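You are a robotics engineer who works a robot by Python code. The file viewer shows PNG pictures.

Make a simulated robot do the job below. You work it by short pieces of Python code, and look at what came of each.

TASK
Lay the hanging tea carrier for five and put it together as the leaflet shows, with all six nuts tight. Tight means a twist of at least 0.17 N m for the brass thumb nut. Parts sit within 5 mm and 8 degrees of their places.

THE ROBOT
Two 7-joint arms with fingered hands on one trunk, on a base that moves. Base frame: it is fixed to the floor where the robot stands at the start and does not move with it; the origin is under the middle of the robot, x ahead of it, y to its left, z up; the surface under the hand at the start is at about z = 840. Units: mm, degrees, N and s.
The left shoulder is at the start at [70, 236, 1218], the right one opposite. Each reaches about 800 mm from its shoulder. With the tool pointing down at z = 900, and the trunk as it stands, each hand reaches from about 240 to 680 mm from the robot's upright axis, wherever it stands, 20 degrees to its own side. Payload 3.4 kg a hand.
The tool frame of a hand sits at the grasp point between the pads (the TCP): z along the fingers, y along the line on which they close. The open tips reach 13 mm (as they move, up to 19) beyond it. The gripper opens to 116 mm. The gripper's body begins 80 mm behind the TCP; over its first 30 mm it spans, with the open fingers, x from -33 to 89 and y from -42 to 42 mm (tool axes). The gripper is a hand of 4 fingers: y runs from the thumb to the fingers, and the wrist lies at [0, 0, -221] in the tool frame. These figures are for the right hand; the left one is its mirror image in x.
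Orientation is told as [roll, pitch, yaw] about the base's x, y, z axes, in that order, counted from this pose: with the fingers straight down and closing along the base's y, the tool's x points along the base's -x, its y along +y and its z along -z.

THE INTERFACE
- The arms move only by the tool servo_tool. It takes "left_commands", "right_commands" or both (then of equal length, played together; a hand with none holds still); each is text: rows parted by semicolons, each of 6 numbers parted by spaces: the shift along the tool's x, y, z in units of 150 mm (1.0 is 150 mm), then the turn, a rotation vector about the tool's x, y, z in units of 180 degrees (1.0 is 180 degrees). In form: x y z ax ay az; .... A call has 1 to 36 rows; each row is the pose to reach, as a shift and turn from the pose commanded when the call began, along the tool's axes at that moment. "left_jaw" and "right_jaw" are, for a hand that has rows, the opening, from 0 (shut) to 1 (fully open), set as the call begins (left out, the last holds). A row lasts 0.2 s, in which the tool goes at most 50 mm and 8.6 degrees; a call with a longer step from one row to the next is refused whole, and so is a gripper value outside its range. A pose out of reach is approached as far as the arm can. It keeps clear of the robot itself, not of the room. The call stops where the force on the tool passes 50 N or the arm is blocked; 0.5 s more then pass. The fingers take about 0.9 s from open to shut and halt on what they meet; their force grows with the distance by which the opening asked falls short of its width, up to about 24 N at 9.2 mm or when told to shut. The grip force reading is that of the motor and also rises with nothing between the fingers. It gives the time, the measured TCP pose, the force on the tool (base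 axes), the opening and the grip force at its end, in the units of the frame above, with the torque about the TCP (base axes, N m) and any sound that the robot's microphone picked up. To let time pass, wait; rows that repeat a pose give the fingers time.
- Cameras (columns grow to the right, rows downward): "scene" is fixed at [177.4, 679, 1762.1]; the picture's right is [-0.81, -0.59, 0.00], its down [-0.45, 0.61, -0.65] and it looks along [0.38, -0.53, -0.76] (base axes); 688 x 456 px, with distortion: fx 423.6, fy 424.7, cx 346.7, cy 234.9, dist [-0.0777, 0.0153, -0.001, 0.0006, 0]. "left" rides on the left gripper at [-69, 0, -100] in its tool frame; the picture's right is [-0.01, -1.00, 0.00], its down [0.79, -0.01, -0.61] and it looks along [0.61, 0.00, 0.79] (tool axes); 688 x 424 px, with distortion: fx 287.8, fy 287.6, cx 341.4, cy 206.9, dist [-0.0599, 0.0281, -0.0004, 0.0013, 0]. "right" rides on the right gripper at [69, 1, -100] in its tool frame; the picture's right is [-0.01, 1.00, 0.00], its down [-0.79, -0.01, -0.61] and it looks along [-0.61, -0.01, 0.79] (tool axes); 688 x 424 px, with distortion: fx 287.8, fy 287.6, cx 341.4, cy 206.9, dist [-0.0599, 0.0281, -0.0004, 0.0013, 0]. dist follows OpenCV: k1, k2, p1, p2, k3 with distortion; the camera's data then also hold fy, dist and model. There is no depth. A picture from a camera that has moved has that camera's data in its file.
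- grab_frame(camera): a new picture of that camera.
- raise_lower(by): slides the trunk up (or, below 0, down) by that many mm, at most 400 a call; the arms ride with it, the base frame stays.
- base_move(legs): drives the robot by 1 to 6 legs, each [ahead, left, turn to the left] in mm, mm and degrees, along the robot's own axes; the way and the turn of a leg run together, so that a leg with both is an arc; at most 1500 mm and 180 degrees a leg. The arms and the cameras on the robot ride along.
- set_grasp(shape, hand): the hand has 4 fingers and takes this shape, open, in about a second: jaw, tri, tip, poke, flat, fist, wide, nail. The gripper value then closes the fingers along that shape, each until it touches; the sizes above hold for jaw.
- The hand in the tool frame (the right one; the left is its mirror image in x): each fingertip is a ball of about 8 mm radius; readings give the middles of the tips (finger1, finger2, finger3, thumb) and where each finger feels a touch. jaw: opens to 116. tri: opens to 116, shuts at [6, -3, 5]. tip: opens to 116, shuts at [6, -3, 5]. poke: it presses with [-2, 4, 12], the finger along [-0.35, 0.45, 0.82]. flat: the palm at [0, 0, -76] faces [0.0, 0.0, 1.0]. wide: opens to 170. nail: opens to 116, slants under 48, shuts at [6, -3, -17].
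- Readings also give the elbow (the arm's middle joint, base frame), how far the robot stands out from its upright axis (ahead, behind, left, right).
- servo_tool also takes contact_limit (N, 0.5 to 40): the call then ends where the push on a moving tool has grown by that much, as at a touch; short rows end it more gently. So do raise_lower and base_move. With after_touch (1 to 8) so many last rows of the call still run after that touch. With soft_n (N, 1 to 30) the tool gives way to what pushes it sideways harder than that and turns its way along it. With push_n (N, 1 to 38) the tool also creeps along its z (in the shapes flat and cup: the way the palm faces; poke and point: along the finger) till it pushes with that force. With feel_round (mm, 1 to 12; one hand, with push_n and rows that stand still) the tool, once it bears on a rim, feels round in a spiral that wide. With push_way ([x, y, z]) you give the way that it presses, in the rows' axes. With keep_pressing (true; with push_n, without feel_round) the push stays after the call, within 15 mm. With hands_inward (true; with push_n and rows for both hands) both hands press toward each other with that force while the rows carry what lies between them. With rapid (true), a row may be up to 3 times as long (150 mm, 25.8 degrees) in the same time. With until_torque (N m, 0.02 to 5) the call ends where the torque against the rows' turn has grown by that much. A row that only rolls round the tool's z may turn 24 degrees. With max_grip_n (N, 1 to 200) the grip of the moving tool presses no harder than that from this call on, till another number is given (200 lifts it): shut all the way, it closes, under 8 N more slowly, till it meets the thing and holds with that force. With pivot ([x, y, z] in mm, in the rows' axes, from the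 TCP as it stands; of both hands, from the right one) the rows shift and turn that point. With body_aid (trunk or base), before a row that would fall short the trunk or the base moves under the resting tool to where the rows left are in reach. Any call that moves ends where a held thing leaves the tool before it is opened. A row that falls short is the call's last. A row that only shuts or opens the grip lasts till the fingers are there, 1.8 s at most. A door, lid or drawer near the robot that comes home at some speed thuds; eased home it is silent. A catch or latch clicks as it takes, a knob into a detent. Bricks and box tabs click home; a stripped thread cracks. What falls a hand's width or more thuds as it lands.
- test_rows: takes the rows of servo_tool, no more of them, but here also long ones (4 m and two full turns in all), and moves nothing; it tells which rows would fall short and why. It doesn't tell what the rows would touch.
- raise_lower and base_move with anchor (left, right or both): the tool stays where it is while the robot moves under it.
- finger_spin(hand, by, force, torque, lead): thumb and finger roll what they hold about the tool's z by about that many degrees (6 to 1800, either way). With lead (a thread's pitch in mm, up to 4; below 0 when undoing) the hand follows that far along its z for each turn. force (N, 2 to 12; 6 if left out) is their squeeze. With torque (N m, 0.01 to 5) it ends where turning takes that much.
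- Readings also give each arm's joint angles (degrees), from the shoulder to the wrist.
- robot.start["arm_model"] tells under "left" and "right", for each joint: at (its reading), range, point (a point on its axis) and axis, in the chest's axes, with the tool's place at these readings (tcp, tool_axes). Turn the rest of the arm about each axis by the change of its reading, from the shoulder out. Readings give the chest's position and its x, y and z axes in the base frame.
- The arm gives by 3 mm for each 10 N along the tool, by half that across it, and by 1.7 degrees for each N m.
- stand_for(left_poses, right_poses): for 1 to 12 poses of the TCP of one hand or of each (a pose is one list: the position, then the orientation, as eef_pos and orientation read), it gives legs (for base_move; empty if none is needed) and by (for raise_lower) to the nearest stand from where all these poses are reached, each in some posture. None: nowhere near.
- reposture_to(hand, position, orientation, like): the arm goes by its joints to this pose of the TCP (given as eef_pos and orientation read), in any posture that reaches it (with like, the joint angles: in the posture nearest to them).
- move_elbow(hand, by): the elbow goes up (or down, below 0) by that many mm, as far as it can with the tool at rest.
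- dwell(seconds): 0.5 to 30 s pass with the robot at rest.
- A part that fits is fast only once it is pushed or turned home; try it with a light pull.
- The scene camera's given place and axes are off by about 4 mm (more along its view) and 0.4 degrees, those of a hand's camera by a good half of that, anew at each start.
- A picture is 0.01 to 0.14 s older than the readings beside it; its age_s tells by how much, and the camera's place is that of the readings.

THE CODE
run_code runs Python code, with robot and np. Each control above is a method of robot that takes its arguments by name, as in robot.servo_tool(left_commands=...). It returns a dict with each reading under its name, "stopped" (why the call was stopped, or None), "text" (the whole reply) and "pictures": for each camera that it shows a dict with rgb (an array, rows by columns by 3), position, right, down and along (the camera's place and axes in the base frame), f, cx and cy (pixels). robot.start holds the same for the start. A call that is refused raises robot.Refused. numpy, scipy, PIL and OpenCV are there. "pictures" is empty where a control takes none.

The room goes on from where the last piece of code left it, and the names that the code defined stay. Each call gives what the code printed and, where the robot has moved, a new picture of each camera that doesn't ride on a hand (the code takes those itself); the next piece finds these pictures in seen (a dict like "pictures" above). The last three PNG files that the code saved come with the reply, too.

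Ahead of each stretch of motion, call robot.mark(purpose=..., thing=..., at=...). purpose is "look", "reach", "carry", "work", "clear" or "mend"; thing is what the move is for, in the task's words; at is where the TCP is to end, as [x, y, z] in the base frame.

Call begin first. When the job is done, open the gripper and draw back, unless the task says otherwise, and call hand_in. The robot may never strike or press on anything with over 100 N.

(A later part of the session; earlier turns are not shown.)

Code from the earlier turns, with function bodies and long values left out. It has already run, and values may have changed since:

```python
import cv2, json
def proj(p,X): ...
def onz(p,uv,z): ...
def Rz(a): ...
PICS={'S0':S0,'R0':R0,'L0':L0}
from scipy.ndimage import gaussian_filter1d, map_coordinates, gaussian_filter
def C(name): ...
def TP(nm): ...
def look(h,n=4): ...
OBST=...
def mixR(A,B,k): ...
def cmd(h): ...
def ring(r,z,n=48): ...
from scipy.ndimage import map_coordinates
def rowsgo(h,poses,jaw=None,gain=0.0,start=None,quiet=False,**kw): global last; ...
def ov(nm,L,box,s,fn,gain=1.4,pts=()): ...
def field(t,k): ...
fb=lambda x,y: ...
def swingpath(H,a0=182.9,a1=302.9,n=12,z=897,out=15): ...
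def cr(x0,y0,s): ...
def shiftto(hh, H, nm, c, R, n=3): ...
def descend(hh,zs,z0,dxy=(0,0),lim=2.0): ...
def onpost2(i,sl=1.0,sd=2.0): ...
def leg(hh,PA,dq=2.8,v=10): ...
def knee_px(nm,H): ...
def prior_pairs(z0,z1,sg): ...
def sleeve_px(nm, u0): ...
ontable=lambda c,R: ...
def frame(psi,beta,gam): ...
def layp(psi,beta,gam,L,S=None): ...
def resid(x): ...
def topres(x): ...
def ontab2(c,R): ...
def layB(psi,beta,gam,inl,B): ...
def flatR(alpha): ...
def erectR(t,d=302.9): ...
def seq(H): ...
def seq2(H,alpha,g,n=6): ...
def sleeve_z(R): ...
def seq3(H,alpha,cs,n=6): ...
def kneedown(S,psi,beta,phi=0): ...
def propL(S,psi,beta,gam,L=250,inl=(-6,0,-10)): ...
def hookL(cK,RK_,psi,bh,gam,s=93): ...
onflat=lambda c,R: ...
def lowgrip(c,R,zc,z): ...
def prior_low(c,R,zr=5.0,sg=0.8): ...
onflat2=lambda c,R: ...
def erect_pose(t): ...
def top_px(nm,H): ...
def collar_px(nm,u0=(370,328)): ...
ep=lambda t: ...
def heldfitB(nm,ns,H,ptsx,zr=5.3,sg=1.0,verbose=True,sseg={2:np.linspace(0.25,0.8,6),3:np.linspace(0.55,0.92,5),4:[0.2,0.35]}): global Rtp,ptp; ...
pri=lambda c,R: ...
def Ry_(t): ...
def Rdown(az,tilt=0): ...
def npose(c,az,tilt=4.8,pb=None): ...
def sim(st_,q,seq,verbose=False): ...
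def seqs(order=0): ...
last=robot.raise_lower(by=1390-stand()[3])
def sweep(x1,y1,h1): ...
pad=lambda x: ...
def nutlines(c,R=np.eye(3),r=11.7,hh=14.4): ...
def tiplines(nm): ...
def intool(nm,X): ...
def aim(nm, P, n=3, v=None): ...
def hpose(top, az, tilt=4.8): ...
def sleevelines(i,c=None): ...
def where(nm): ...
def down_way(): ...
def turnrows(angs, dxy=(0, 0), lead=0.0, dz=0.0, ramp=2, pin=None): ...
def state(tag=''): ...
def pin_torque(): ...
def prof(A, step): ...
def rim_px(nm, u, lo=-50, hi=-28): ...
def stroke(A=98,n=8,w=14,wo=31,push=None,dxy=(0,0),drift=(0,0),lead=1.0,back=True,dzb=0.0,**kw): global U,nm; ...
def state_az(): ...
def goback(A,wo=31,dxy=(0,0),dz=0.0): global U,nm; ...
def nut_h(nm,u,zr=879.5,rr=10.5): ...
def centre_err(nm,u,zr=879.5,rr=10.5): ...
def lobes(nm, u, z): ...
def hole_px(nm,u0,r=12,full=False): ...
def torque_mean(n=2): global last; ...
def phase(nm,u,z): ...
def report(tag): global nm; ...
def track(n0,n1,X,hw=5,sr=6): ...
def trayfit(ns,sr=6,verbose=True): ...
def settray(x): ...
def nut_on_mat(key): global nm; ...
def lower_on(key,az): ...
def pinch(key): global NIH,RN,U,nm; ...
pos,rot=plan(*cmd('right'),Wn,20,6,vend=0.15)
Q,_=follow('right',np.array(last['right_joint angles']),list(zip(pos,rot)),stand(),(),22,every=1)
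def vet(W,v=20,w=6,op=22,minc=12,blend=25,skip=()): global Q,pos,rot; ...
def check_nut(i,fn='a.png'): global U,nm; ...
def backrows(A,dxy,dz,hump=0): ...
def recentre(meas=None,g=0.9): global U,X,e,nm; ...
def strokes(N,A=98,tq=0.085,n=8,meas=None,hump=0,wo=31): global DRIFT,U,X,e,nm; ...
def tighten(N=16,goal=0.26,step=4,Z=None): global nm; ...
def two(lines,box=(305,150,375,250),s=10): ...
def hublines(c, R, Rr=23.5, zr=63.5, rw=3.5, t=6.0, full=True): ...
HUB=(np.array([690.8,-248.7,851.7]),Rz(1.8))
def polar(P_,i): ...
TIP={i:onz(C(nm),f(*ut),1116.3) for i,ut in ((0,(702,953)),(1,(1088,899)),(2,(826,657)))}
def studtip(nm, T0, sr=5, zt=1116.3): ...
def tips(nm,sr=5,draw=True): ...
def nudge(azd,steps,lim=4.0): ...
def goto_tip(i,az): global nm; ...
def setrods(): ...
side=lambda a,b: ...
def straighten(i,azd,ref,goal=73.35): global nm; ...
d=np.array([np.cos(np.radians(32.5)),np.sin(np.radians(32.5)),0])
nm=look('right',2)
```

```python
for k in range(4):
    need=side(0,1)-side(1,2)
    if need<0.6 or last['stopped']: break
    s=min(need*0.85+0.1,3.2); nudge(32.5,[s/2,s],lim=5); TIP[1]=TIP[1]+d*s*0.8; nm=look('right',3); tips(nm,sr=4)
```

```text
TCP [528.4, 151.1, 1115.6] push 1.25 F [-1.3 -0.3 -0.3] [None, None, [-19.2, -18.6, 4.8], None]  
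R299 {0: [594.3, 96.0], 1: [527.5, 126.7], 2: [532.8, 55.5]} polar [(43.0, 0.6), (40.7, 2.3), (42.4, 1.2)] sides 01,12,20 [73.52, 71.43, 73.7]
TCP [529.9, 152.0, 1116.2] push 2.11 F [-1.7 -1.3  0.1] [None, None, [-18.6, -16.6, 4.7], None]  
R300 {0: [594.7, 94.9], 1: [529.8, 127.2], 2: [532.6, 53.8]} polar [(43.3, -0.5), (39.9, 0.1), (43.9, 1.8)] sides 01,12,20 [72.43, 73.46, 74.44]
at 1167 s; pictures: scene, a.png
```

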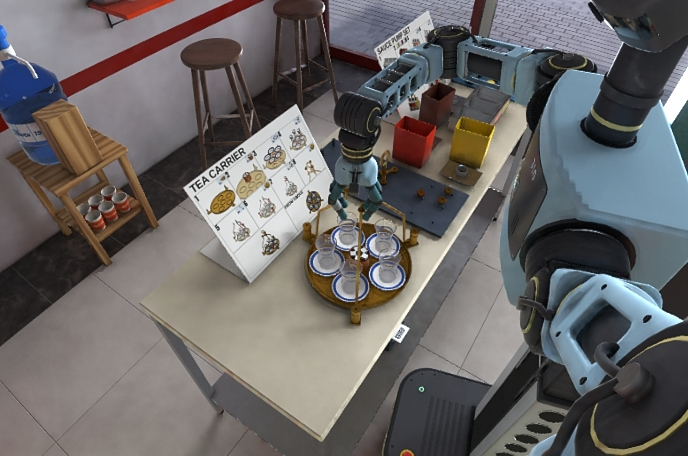

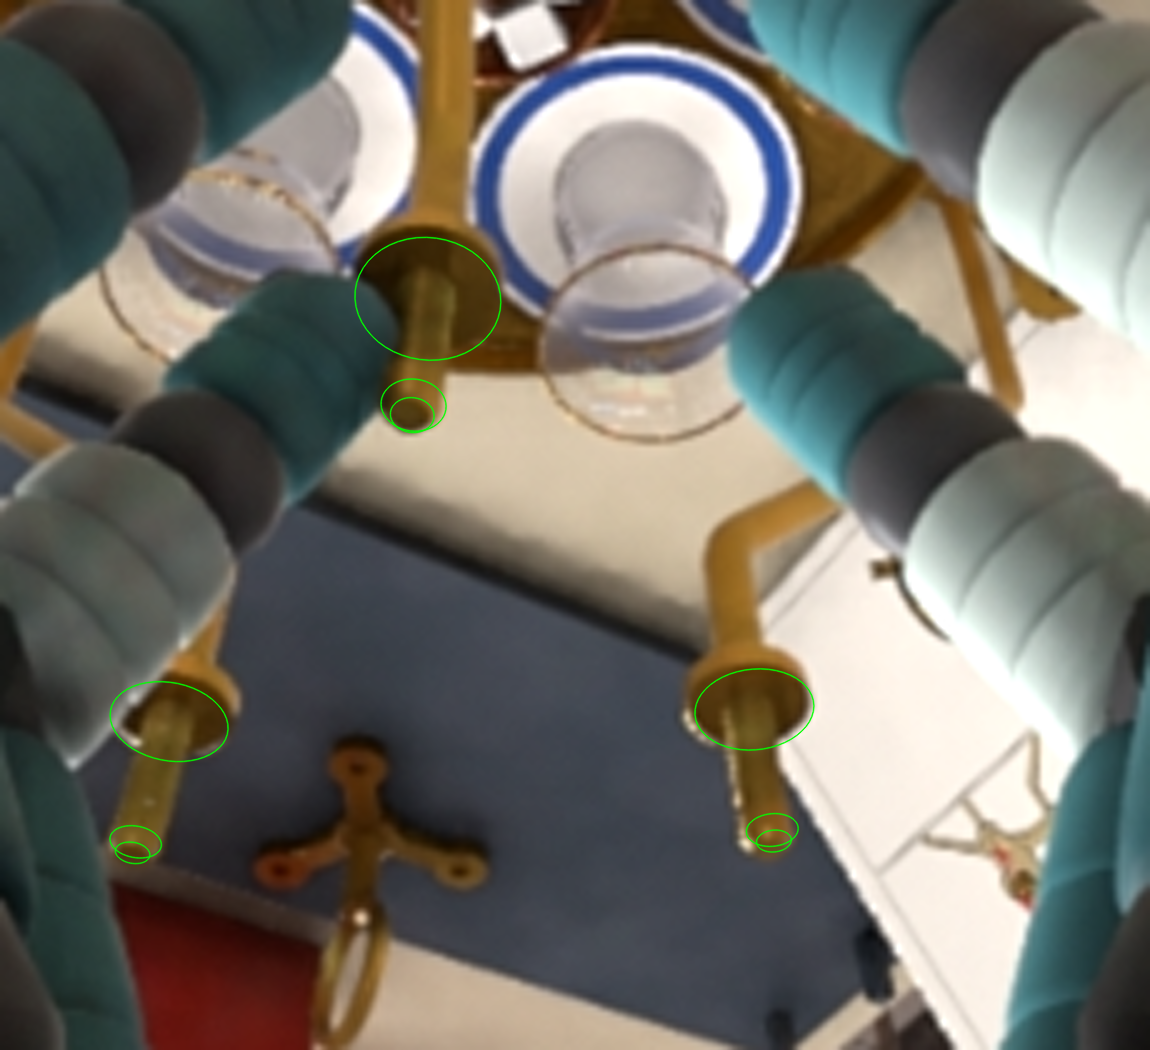

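```python
setrods()
p0,R0=cmd('right')
R1=Rdown(117,3); P1_=np.array([545,135,1185.])
robot.mark(purpose='reach',thing='hub with ring',at=[691,-249,930])
Wn=[(p0-d*5+[0,0,3],R0),(p0-d*5+[0,0,27],R0),(P1_,R1)]
ok=vet(Wn,v=22,w=8.4,op=32,minc=1,blend=6)
if ok:
    rowsgo('right',list(zip(pos,rot)))
    nm=look('right',6); tips(nm,sr=4,draw=False)
    ov(nm,[TIP[i]+ring(r_,z_) for i in range(3) for r_,z_ in ((2,0),(3,-1.5),(7.5,-19.5))],(230,30,460,260),5,'a.png',1.3)
```

```text
7 rows; nearest [((5, 'P1', 'dist'), 0), ((7, 'P1', 'dist'), 1), ((19, 'P1', 'dist'), 2)] q end [  85.   44.  -82.  115.  -90.   93. -118.] margin 22.0 every row is in reach
t 1169.0 stopped None base [116.2, 116.5, 18.6] chest z 1390.3
right [547.3, 133.7, 1186.0] [-0.1, 3.5, -62.7] F [0.7, 0.4, 0.5] T [0.0, -0.03, -0.01] w 32.6 g 0.0 q [85.7, 44.8, -82.1, 114.8, -89.1, 92.5, -119.1]
  >> stops so far: 1
  err [ 2.3 -1.3  1. ]
R301 {0: [594.2, 95.5], 1: [529.4, 128.0], 2: [534.9, 57.8]} polar [(42.9, 0.1), (40.8, 0.0), (39.3, 2.0)] sides 01,12,20 [72.43, 70.44, 70.27]
at 1169 s; pictures: scene, a.png
```

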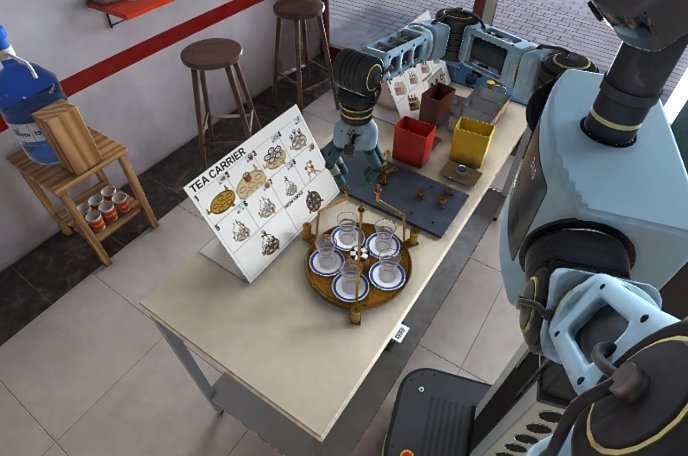

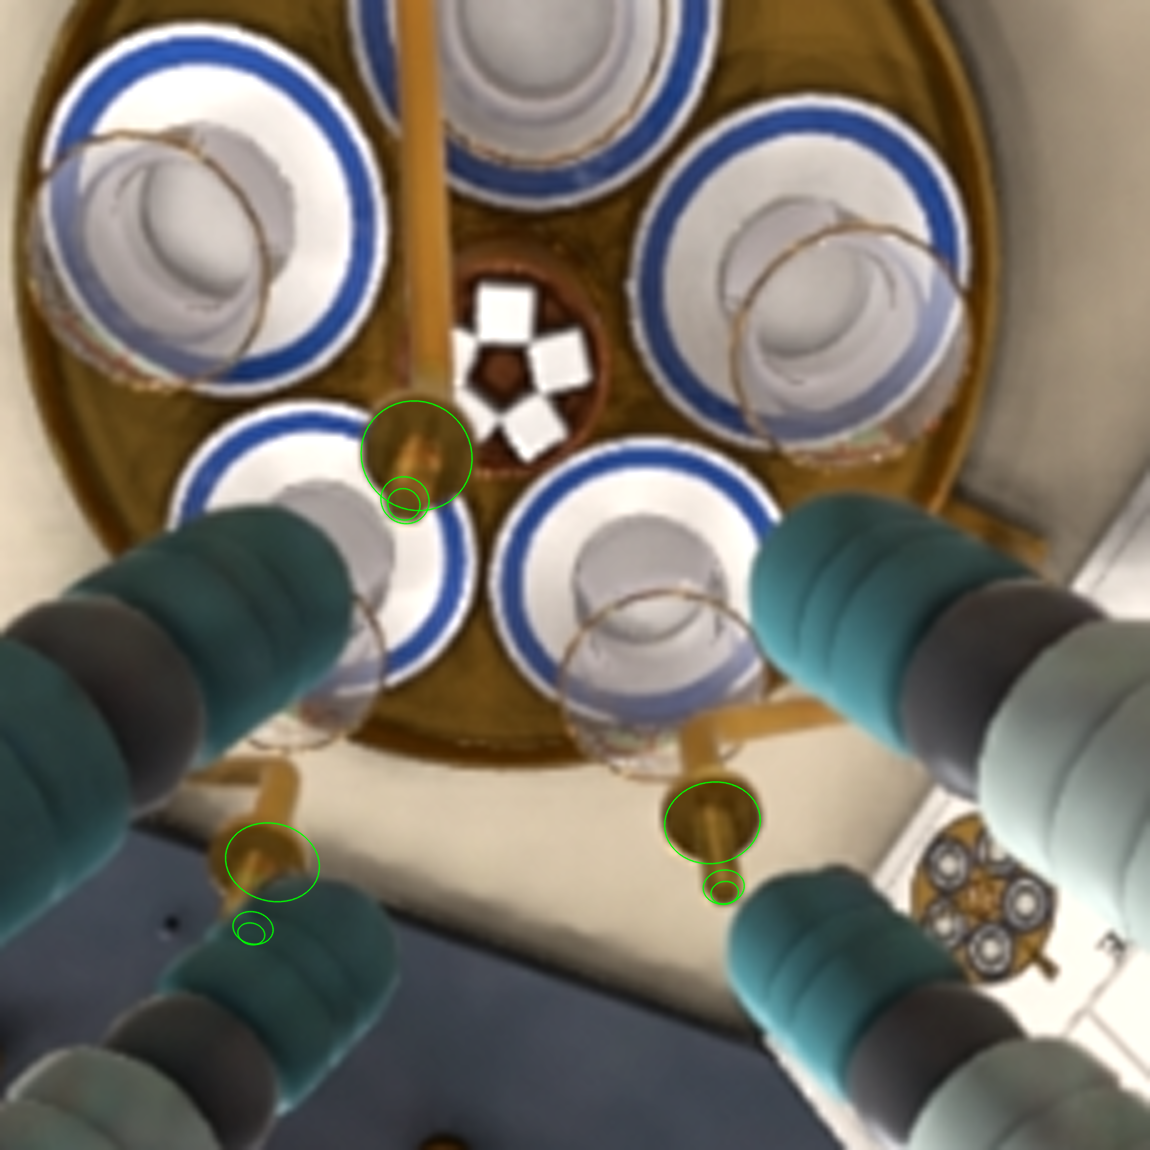

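```python
p=C(nm)
px={0:(713,821),1:(417,455),2:(259,858)}
CL={i:onz(p,np.array([230+u/5-0.5,30+v/5-0.5]),1096.8) for i,(u,v) in px.items()}
print(CL,[np.linalg.norm(CL[a]-CL[b]).round(2) for a,b in ((0,1),(1,2),(2,0))])
print(HUB)
from PIL import Image
ims=[]
for i in range(3):
    u=proj(p,CL[i]); ov(nm,[CL[i]+ring(7.5,0),CL[i]+ring(3,0),CL[i]+ring(3,18),CL[i]+ring(2,19.5)],(int(u[0])-20,int(u[1])-20,int(u[0])+20,int(u[1])+24),14,'t.png',1.3); ims.append(np.array(Image.open('t.png')))
Image.fromarray(np.hstack(ims)).save('a.png')
```

```text
{0: array([ 594.02,   95.99, 1096.8 ]), 1: array([ 529.38,  128.26, 1096.8 ]), 2: array([ 532.64,   57.72, 1096.8 ])} [np.float64(72.25), np.float64(70.62), np.float64(72.34)]
(array([ 690.8, -248.7,  851.7]), array([[ 1.  , -0.03,  0.  ],
       [ 0.03,  1.  ,  0.  ],
       [ 0.  ,  0.  ,  1.  ]]))
at 1169 s; pictures: t.png, a.png
```

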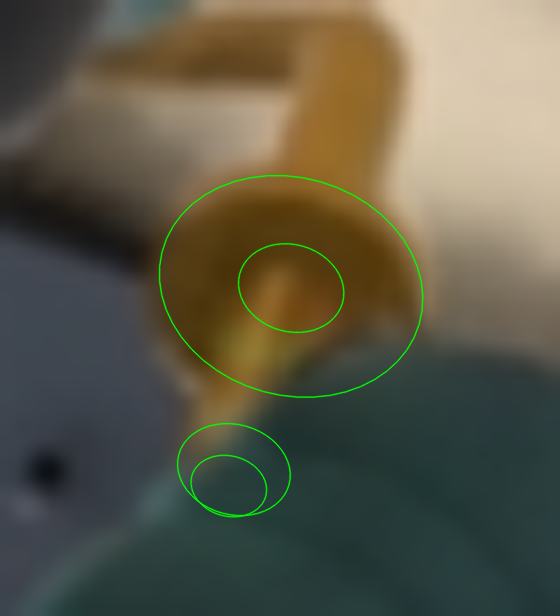

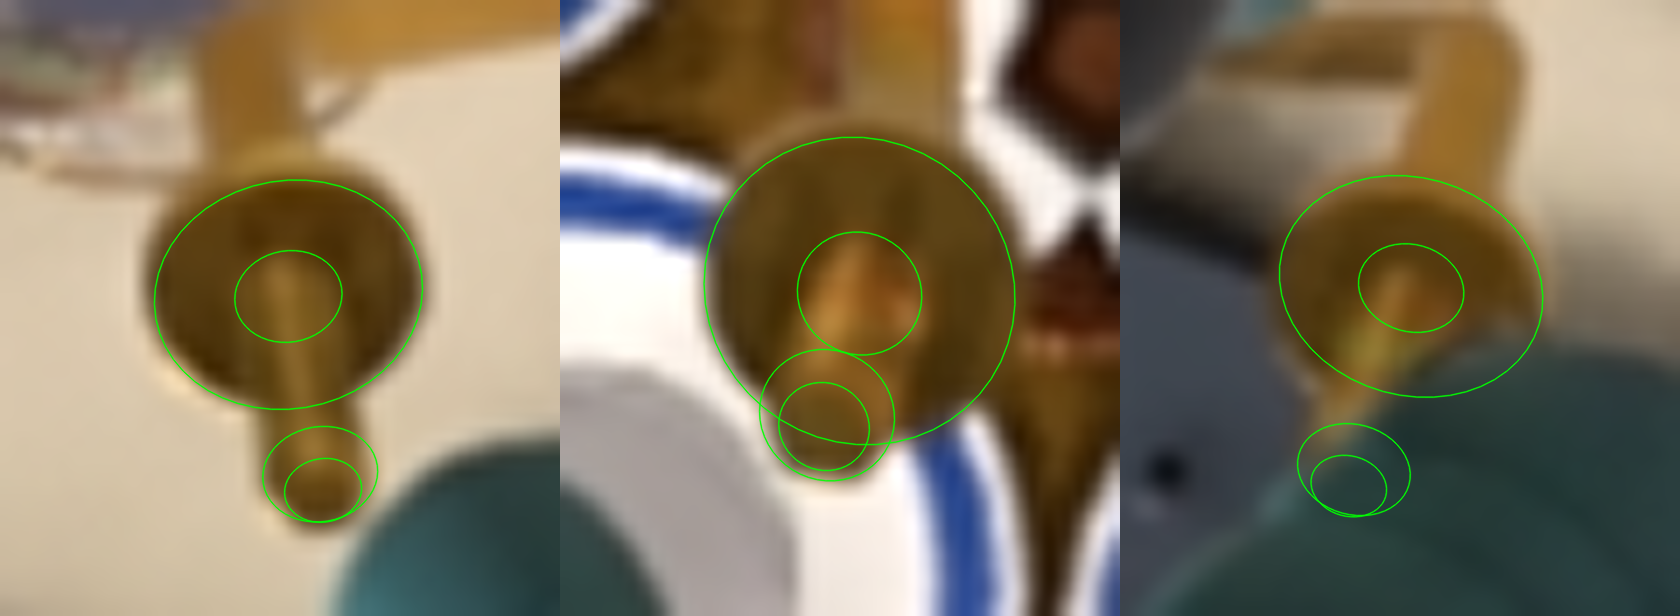

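```python
for i in range(3): TIP[i]=np.array([*CL[i][:2],1116.3])
TIP[2][:2]+=[0.2,-0.9]; TIP[0][:2]+=[0.0,-0.5]; setrods()
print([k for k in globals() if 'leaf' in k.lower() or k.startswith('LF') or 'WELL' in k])
print({k:(v.min(0).round(),v.max(0).round()) for k,v in OBST.items()})
Lc=np.array([800,130,930.]); out=[]
for k in PICS:
    try:
        p=C(k); dd=Lc-p['position']; z=dd@p['along']
        if z>0:
            u=proj(p,Lc)
            if 60<u[0]<630 and 30<u[1]<400 and np.linalg.norm(dd)<z*1.6: out.append((round(np.linalg.norm(dd)),k,u.round().tolist(),p['position'].round().tolist()))
    except Exception as e: pass
out.sort(); print(len(out)); [print(o) for o in out[:25]]
```

```text
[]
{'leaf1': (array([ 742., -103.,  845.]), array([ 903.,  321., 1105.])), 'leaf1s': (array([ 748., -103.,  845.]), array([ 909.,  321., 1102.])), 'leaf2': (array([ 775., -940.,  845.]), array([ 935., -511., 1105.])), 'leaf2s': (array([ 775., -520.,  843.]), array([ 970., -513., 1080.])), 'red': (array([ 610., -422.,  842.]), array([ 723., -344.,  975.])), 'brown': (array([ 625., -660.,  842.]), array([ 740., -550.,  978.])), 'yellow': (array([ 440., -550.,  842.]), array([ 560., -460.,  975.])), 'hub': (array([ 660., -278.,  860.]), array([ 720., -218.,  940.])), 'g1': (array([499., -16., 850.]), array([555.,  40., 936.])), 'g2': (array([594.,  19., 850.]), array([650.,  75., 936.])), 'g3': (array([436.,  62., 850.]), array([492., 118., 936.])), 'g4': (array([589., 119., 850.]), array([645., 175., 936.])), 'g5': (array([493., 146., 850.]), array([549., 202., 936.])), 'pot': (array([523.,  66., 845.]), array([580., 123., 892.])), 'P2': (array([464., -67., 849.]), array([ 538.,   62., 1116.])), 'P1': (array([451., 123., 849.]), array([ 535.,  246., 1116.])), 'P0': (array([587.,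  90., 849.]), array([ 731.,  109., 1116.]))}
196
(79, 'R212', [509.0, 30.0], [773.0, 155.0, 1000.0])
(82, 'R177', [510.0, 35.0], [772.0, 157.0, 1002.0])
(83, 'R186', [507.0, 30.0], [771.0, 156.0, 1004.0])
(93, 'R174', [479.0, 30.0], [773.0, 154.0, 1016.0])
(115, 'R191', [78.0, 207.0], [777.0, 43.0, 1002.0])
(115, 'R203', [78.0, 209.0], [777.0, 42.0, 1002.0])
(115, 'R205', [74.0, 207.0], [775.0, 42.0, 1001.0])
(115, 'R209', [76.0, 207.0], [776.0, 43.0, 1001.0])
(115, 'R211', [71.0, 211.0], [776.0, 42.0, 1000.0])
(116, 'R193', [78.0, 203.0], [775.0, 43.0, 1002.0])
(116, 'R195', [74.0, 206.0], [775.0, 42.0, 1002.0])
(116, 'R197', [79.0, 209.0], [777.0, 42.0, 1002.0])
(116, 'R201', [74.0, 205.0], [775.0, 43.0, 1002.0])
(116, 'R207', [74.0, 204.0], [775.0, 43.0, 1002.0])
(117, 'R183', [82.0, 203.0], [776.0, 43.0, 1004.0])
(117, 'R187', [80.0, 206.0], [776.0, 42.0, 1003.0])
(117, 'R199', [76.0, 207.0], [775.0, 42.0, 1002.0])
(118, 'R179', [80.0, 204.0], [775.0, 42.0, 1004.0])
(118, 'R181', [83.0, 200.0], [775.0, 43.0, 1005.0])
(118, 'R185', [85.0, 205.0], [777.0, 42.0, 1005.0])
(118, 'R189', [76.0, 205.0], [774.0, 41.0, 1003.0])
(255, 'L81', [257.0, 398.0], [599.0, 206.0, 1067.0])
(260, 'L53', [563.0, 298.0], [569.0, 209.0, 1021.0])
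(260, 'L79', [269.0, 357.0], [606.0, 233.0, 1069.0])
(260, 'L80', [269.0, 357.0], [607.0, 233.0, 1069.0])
at 1169 s; pictures: none, as the robot has not moved
```

```python
Lf=OBST['leaf1']; c_=Lf.mean(0); U,S,Vt=np.linalg.svd(Lf-c_,full_matrices=False); nL=Vt[2]*np.sign(-Vt[2][0]); ex=np.cross([0,0,1],nL); ex/=np.linalg.norm(ex); ey=np.cross(ex,nL)
print(nL,ex,ey,[( (Lf-c_)@e).min().round() for e in (ex,ey)],[((Lf-c_)@e).max().round() for e in (ex,ey)])
def rect(k,x0=-225,x1=225,y0=-160,y1=160,s=2.0):
    p=C(k); X,Y=np.meshgrid(np.arange(x0,x1,1/s),np.arange(y0,y1,1/s)); P_=c_+X[...,None]*ex+Y[...,None]*ey
    u=proj(p,P_.reshape(-1,3)).reshape(*X.shape,2).astype(np.float32); z=(P_-p['position'])@p['along']; u[(z<=0)|(np.linalg.norm(P_-p['position'],axis=-1)>z*1.85)]=-5
    return cv2.remap(np.clip(p.get('flt',p['rgb']),0,255).astype(np.uint8),u[...,0],u[...,1],cv2.INTER_CUBIC)
sc=[]
for k in PICS:
    try:
        p=C(k); Pt=c_+ex*100+ey*60; dd=Pt-p['position']; z=dd@p['along']; u=proj(p,Pt); D=np.linalg.norm(dd)
        if z>0 and 40<u[0]<650 and 30<u[1]<400 and D<z*1.6: sc.append((round(p['f']/z*np.sqrt(abs(dd@nL)/D),2),k))
    except Exception as e: pass
sc.sort(reverse=True); print(sc[:40])
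```

```text
[-0.87 -0.03  0.5 ] [ 0.03 -1.    0.  ] [-0.49 -0.02 -0.87] [np.float64(-210.0), np.float64(-150.0)] [np.float64(210.0), np.float64(149.0)]
[(np.float64(1.48), 'R215'), (np.float64(1.47), 'L42'), (np.float64(1.44), 'R206'), (np.float64(1.44), 'R204'), (np.float64(1.44), 'R194'), (np.float64(1.43), 'R210'), (np.float64(1.43), 'R190'), (np.float64(1.43), 'R188'), (np.float64(1.42), 'R214'), (np.float64(1.42), 'R213'), (np.float64(1.42), 'R200'), (np.float64(1.42), 'R198'), (np.float64(1.42), 'R192'), (np.float64(1.42), 'R184'), (np.float64(1.42), 'R182'), (np.float64(1.42), 'R180'), (np.float64(1.41), 'R212'), (np.float64(1.41), 'R202'), (np.float64(1.41), 'R178'), (np.float64(1.4), 'R208'), (np.float64(1.4), 'R196'), (np.float64(1.4), 'R186'), (np.float64(1.38), 'R177'), (np.float64(1.38), 'R175'), (np.float64(1.35), 'L41'), (np.float64(1.33), 'R174'), (np.float64(1.33), 'L36'), (np.float64(1.28), 'R173'), (np.float64(1.24), 'L35'), (np.float64(1.05), 'R15'), (np.float64(1.03), 'L57'), (np.float64(0.95), 'L52'), (np.float64(0.94), 'L53'), (np.float64(0.91), 'L46'), (np.float64(0.9), 'L51'), (np.float64(0.84), 'R74'), (np.float64(0.84), 'R73'), (np.float64(0.84), 'R72'), (np.float64(0.84), 'R292'), (np.float64(0.84), 'R291')]
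at 1169 s; pictures: none, as the robot has not moved
```

```python
ks=['L42','L41','L36','R15','L57','L52','R74','R292','L46']
ims=[rect(k,s=1.3) for k in ks]
for im,k in zip(ims,ks): cv2.putText(im,k,(5,20),0,0.7,(255,0,0),2)
Image.fromarray(np.vstack([np.hstack(ims[i:i+3]) for i in (0,3,6)])).save('a.png')
```

```text
at 1169 s; pictures: a.png
```

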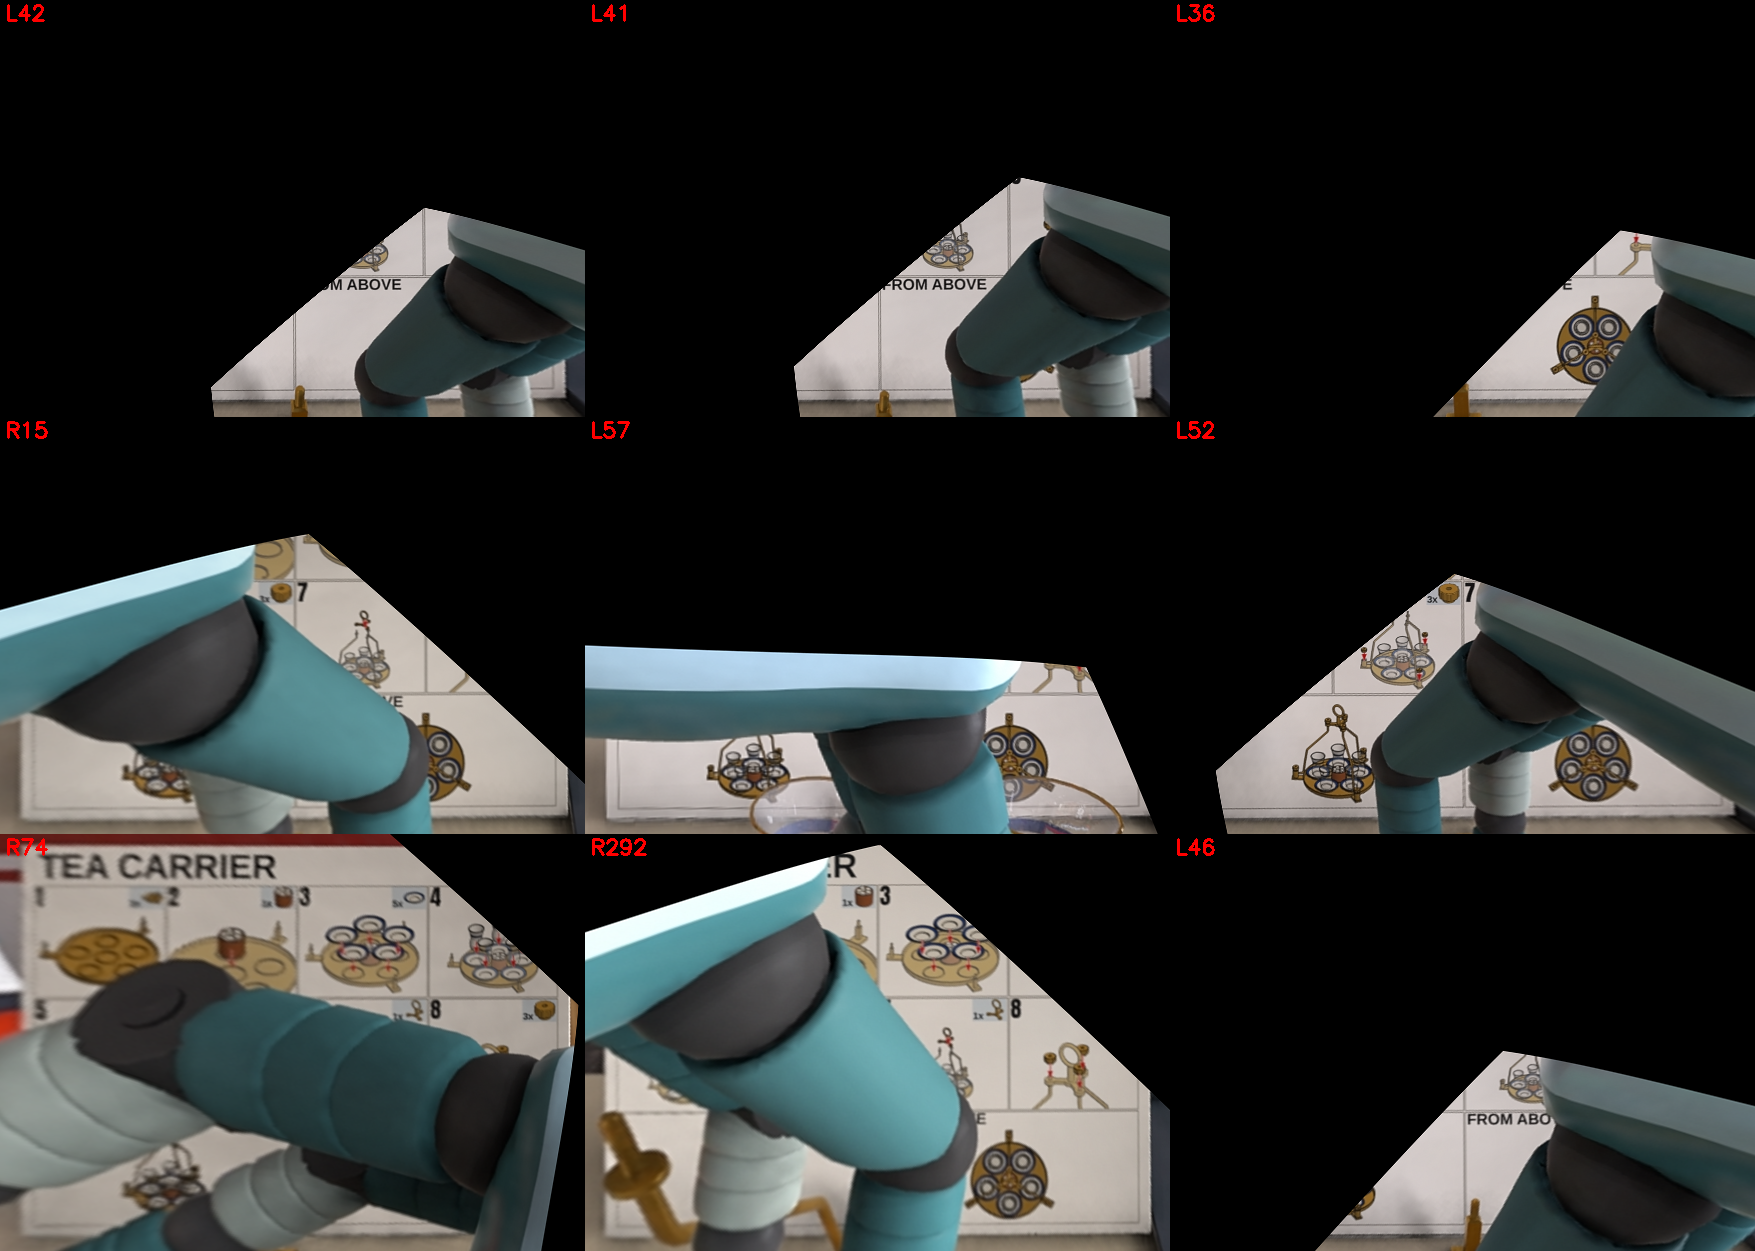

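```python
ims=[rect(k,65,140,60,145,s=6) for k in ('L36','L35','R292')]; ims2=[rect(k,120,195,-15,70,s=6) for k in ('R292','R291')]+[rect('L52',-135,-60,55,140,s=6)]
Image.fromarray(np.clip(np.vstack([np.hstack(ims),np.hstack(ims2)])*1.35,0,255).astype(np.uint8)).save('a.png')
```

```text
at 1169 s; pictures: a.png
```

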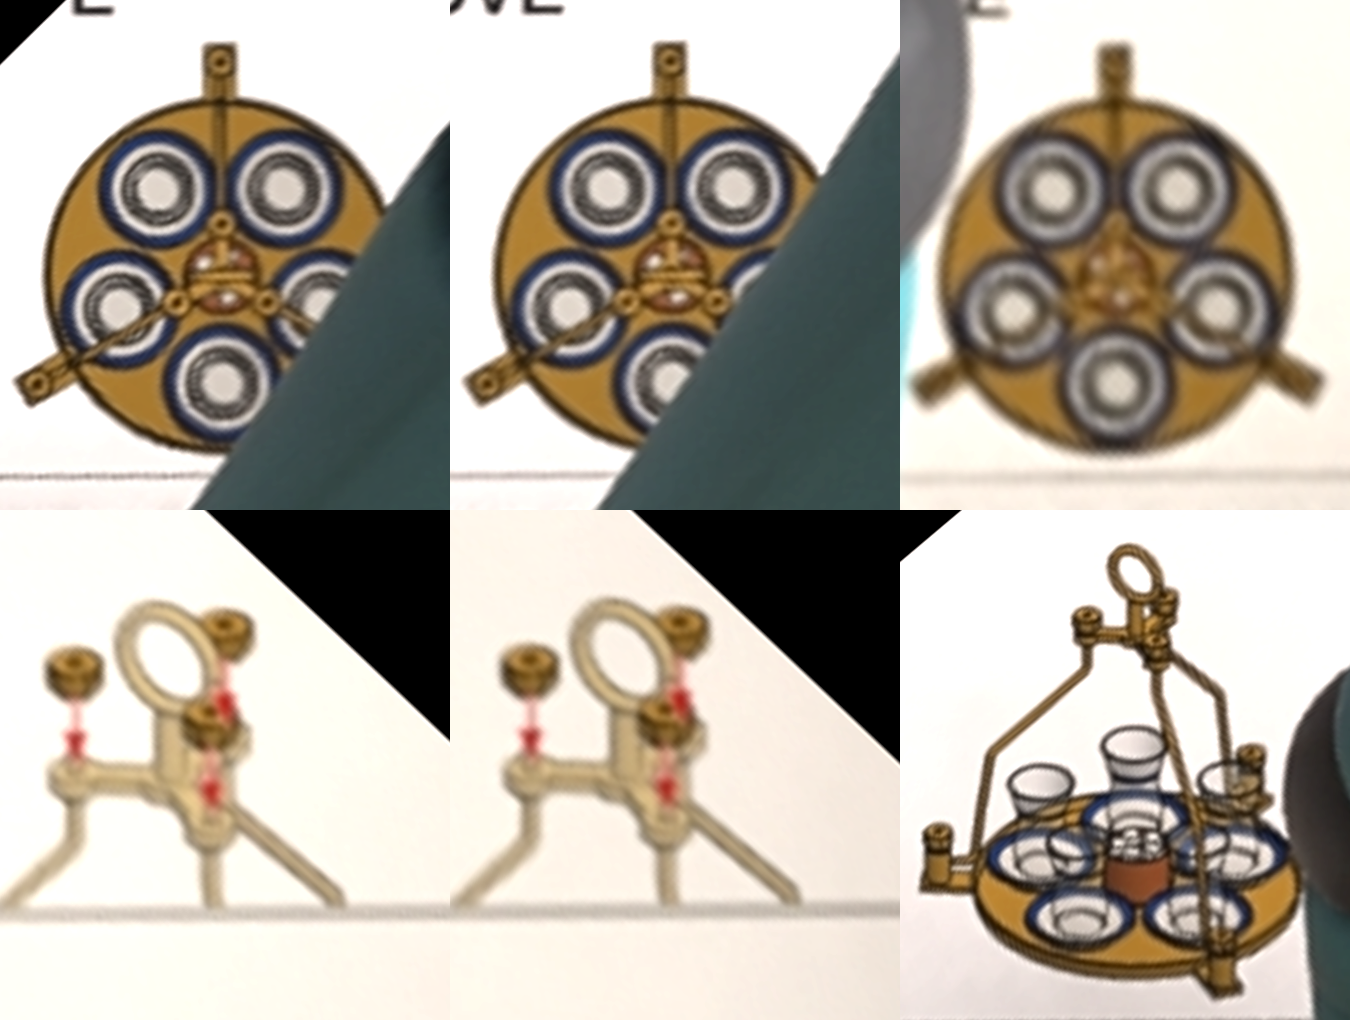

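```python
AZH=91.8; RH=Rdown(AZH,0); p0,R0=cmd('right')
Wn=[(np.array([640,-60,1185.]),mixR(R0,RH,0.5)),(np.array([688,-240,1080.]),RH),(np.array([690.8,-248.7,1010.]),RH),(np.array([690.8,-248.7,952.]),RH)]
ok=vet(Wn,v=42,w=6,op=32,minc=12,blend=45,skip=('hub',)); print(Q[::3].round())
if ok:
    robot.mark(purpose='reach',thing='hub with ring',at=[691,-249,930])
    rowsgo('right',list(zip(pos,rot))+[(pos[-1],rot[-1])]); nm=look('right',6)
    ov(nm,hublines(*HUB),(200,10,490,290),4,'a.png',1.5)
```

```text
16 rows; nearest [((54, 'P0', 'dist'), 1), ((56, 'P0', 'dist'), 2), ((56, 'P1', 'dist'), 0)] q end [  62.   71.  -95.   68.  -87.   58. -167.] margin 5.0 every row is in reach
[[  86.   45.  -82.  115.  -89.   92. -119.]
 [  85.   58.  -82.  116.  -89.   93. -125.]
 [  84.   72.  -81.  110.  -89.   93. -139.]
 [  79.   81.  -85.  100.  -92.   85. -151.]
 [  72.   81.  -90.   82.  -91.   72. -162.]
 [  63.   72.  -94.   69.  -87.   59. -166.]]
t 1173.2 stopped None base [116.2, 116.5, 18.6] chest z 1391.9
right [690.9, -249.1, 951.2] [-0.2, 0.6, -88.1] F [0.1, -0.4, 0.2] T [-0.04, 0.01, 0.02] w 32.7 g 0.1 q [59.5, 70.2, -91.2, 66.6, -86.8, 58.4, -168.0]
  >> stops so far: 1
  err [ 0.1 -0.4 -0.8]
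at 1173 s; pictures: scene, a.png
```

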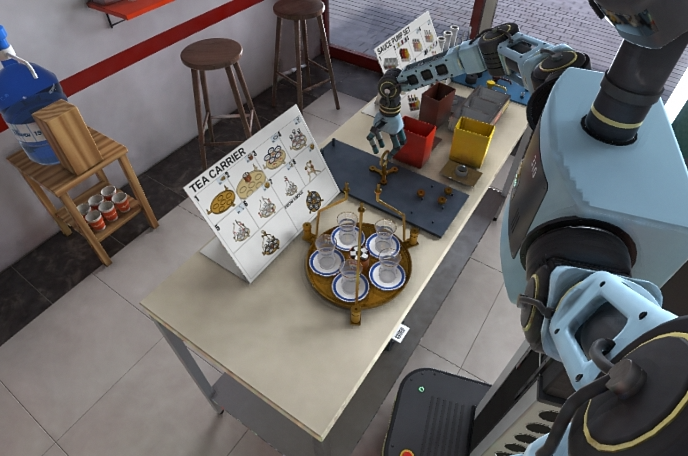

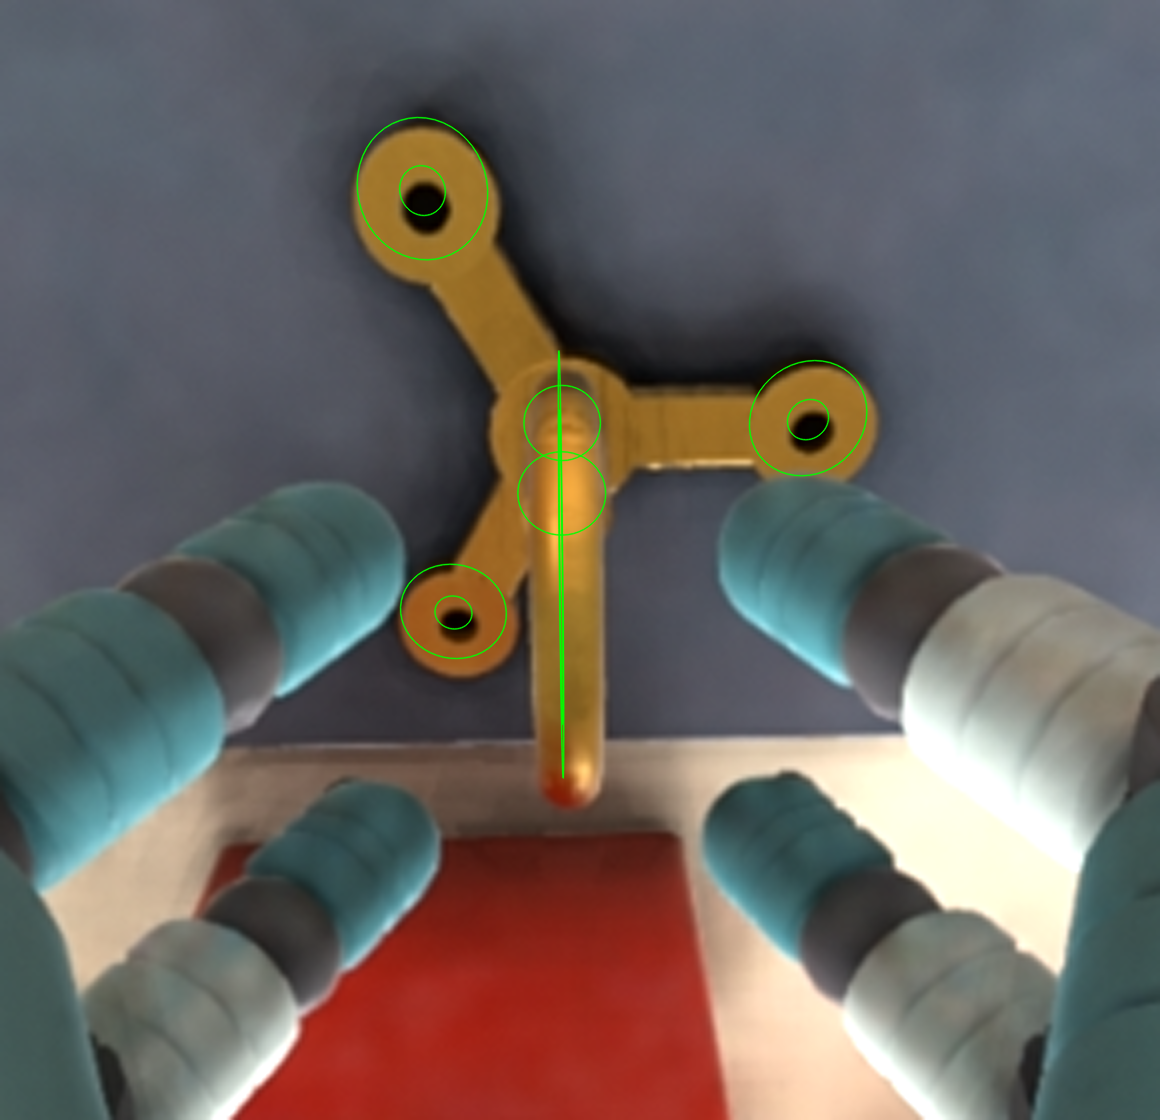

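```python
from scipy.optimize import least_squares
from scipy.spatial.transform import Rotation as Rot
def eye_edges(p,c,R,re=11.3,t=6.0,sr=2.5,Rh=42.0,sign=-1,ch=None):
    im=p.get('flt',p['rgb']).astype(float); f=im[...,0]-im[...,2] if ch is None else ch(im); out=[]
    for k in range(3):
        E=Rz(120*k)@[Rh,0,0]
        for a in np.arange(-130,131,10):
            e=Rz(120*k+a)@[1,0,0]; ew=R@e; facing=(p['position']-(c+R@E))@ew>re
            z=0 if facing else t
            s=np.arange(-sr,sr,0.05); P_=c+(E+[0,0,z]+(re+s)[:,None]*e)@R.T; u=proj(p,P_)
            g=sign*gaussian_filter1d(map_coordinates(f,u[:,::-1].T,order=3),5,order=1); j=g.argmax()
            if 5<j<len(s)-6: out.append((k,e,z,u[j],g[j]*20))
    return out
def hubfit(nm,c,R,free='xyw',re=11.3,Rh=42.0,gmin=12,its=(3,1.6,1.2),**kw):
    p=C(nm); names='xyzuvwrR'
    for sr in its:
        E=[e_ for e_ in eye_edges(p,c,R,re,sr=sr,Rh=Rh,**kw) if e_[4]>gmin]
        def un(x):
            v=np.zeros(8); v[[names.index(f_) for f_ in free]]=x; return c+v[:3],Rot.from_rotvec(np.radians(v[3:6])).as_matrix()@R,re+v[6],Rh+v[7]
        def res(x):
            c1,R1,r1,Rh1=un(x); o=[]
            for k,e,z,u,g in E:
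                dv=onz(p,u,0)-p['position']; dl=R1.T@dv; ol=R1.T@(p['position']-c1); q=ol+dl*(z-ol[2])/dl[2]; o.append(np.linalg.norm((q-Rz(120*k)@[Rh1,0,0])[:2])-r1)
            return np.array(o)
        s=least_squares(res,np.zeros(len(free)),loss='soft_l1',f_scale=0.15); c,R,re,Rh=un(s.x)
    print('n',[sum(e_[0]==k for e_ in E) for k in range(3)],'mad',np.median(abs(s.fun)).round(3),'c',c.round(2),'rpy',Rot.from_matrix(R).as_euler('xyz',degrees=True).round(2),'re',round(re,2),'Rh',round(Rh,2))
    return c,R,re,Rh
c,R,re_,Rh_=hubfit(nm,HUB[0]+[1,-2,0],HUB[1],'xywrR'); HUBn=(c,R)
def hublines2(c,R,Rr=23,zr=64.5,rw=4,re=11.3,Rh=42,t=6.0):
    L=[]; th=np.linspace(0,2*np.pi,80)
    for a in (0,120,240):
        E=Rz(a)@[Rh,0,0]; L+=[E+ring(3.5,t),E+ring(re,t)]
    L.append(np.c_[0*th,(Rr+rw)*np.cos(th),zr+(Rr+rw)*np.sin(th)])
    for sx in (-rw,rw): L.append(np.c_[0*th+sx,Rr*np.cos(th),zr+Rr*np.sin(th)])
    return [np.array(c)+l@R.T for l in L]
ov(nm,hublines2(c,R,re=re_,Rh=Rh_),(270,25,440,225),6,'a.png',1.5); print(intool(nm,c),TP(nm)[0])
```

```text
n [22, 27, 27] mad 0.204 c [ 691.53 -251.6   851.7 ] rpy [0.   0.   2.32] re 10.66 Rh 42.61
[-3.26 -0.02 99.17] [ 691.73 -249.31  950.9 ]
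at 1173 s; pictures: a.png
```

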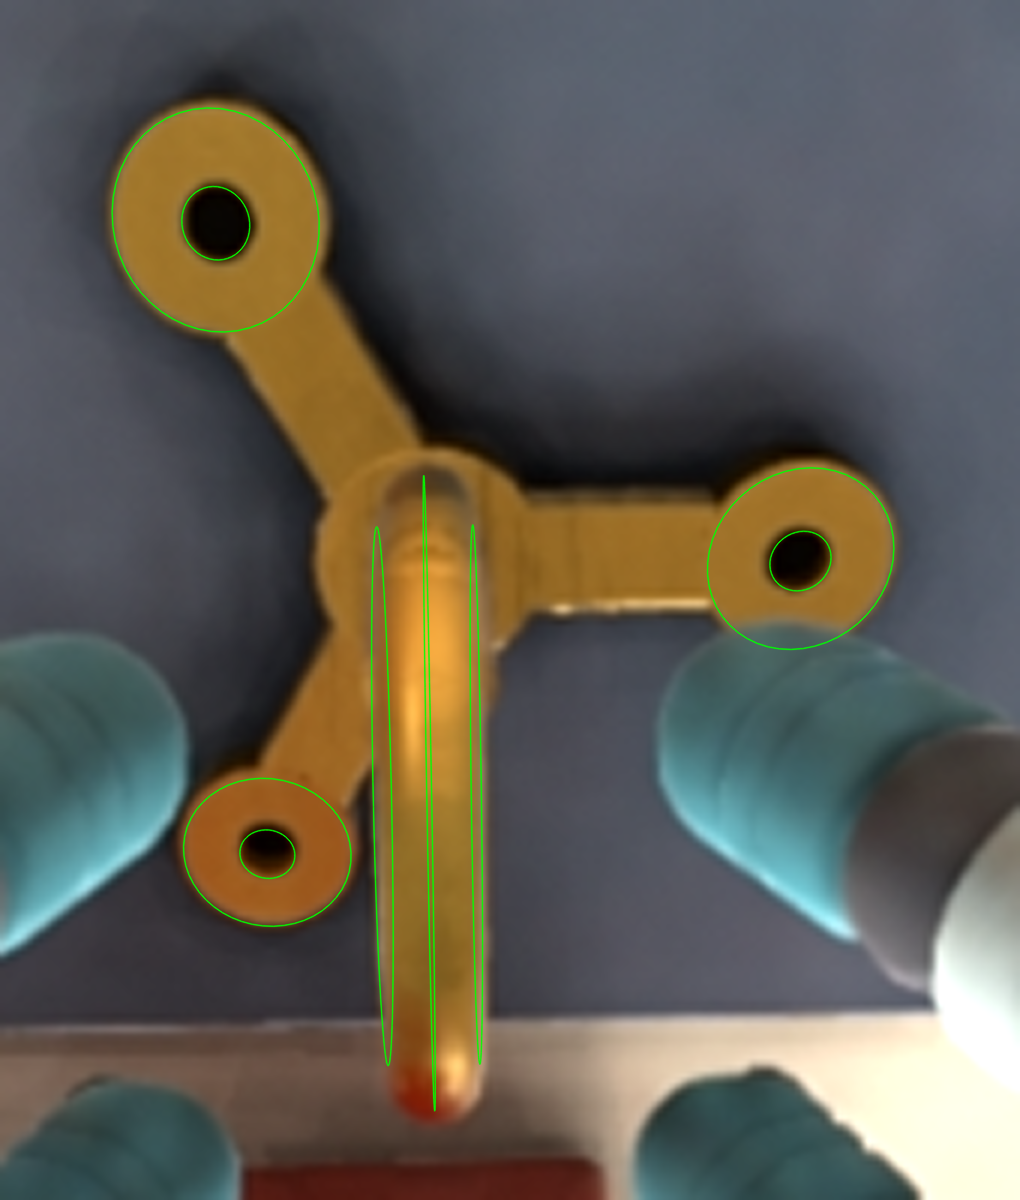

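```python
Hc=HUBn[0]+[0,0,60]; sc=[]
for k in PICS:
    try:
        p=C(k); dd=Hc-p['position']; z=dd@p['along']; u=proj(p,Hc); D=np.linalg.norm(dd)
        if z>0 and 40<u[0]<650 and 30<u[1]<400 and D<z*1.6: sc.append((round(float(p['f']/z*abs(dd[0])/D),2),k))
    except Exception as e: pass
sc.sort(reverse=True); print(sc[:30])
ims=[]
for s_,k in sc[:24]:
    p=C(k); u=proj(p,Hc); ov(k,hublines2(*HUBn),(int(u[0])-70,int(u[1])-70,int(u[0])+70,int(u[1])+70),2,'t.png',1.5); im=np.array(Image.open('t.png'))[...,:3].copy(); im=cv2.resize(im,(280,280)); cv2.putText(im,k,(5,20),0,0.7,(255,0,0),2); ims.append(im)
Image.fromarray(np.vstack([np.hstack(ims[i:i+6]) for i in (0,6,12,18)])).save('a.png')
```

```text
[(2.46, 'R59'), (2.41, 'R61'), (2.41, 'R60'), (1.72, 'R62'), (1.13, 'R115'), (0.82, 'R23'), (0.82, 'R22'), (0.81, 'R21'), (0.81, 'R20'), (0.81, 'R19'), (0.71, 'R111'), (0.68, 'R110'), (0.67, 'R18'), (0.65, 'R24'), (0.43, 'L35'), (0.39, 'L72'), (0.39, 'L71'), (0.39, 'L70'), (0.37, 'L78'), (0.37, 'L77'), (0.37, 'L76'), (0.37, 'L75'), (0.37, 'L74'), (0.37, 'L73'), (0.36, 'R79'), (0.34, 'R52'), (0.34, 'R51'), (0.34, 'R0'), (0.32, 'R41'), (0.29, 'R26')]
at 1173 s; pictures: t.png, a.png
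```

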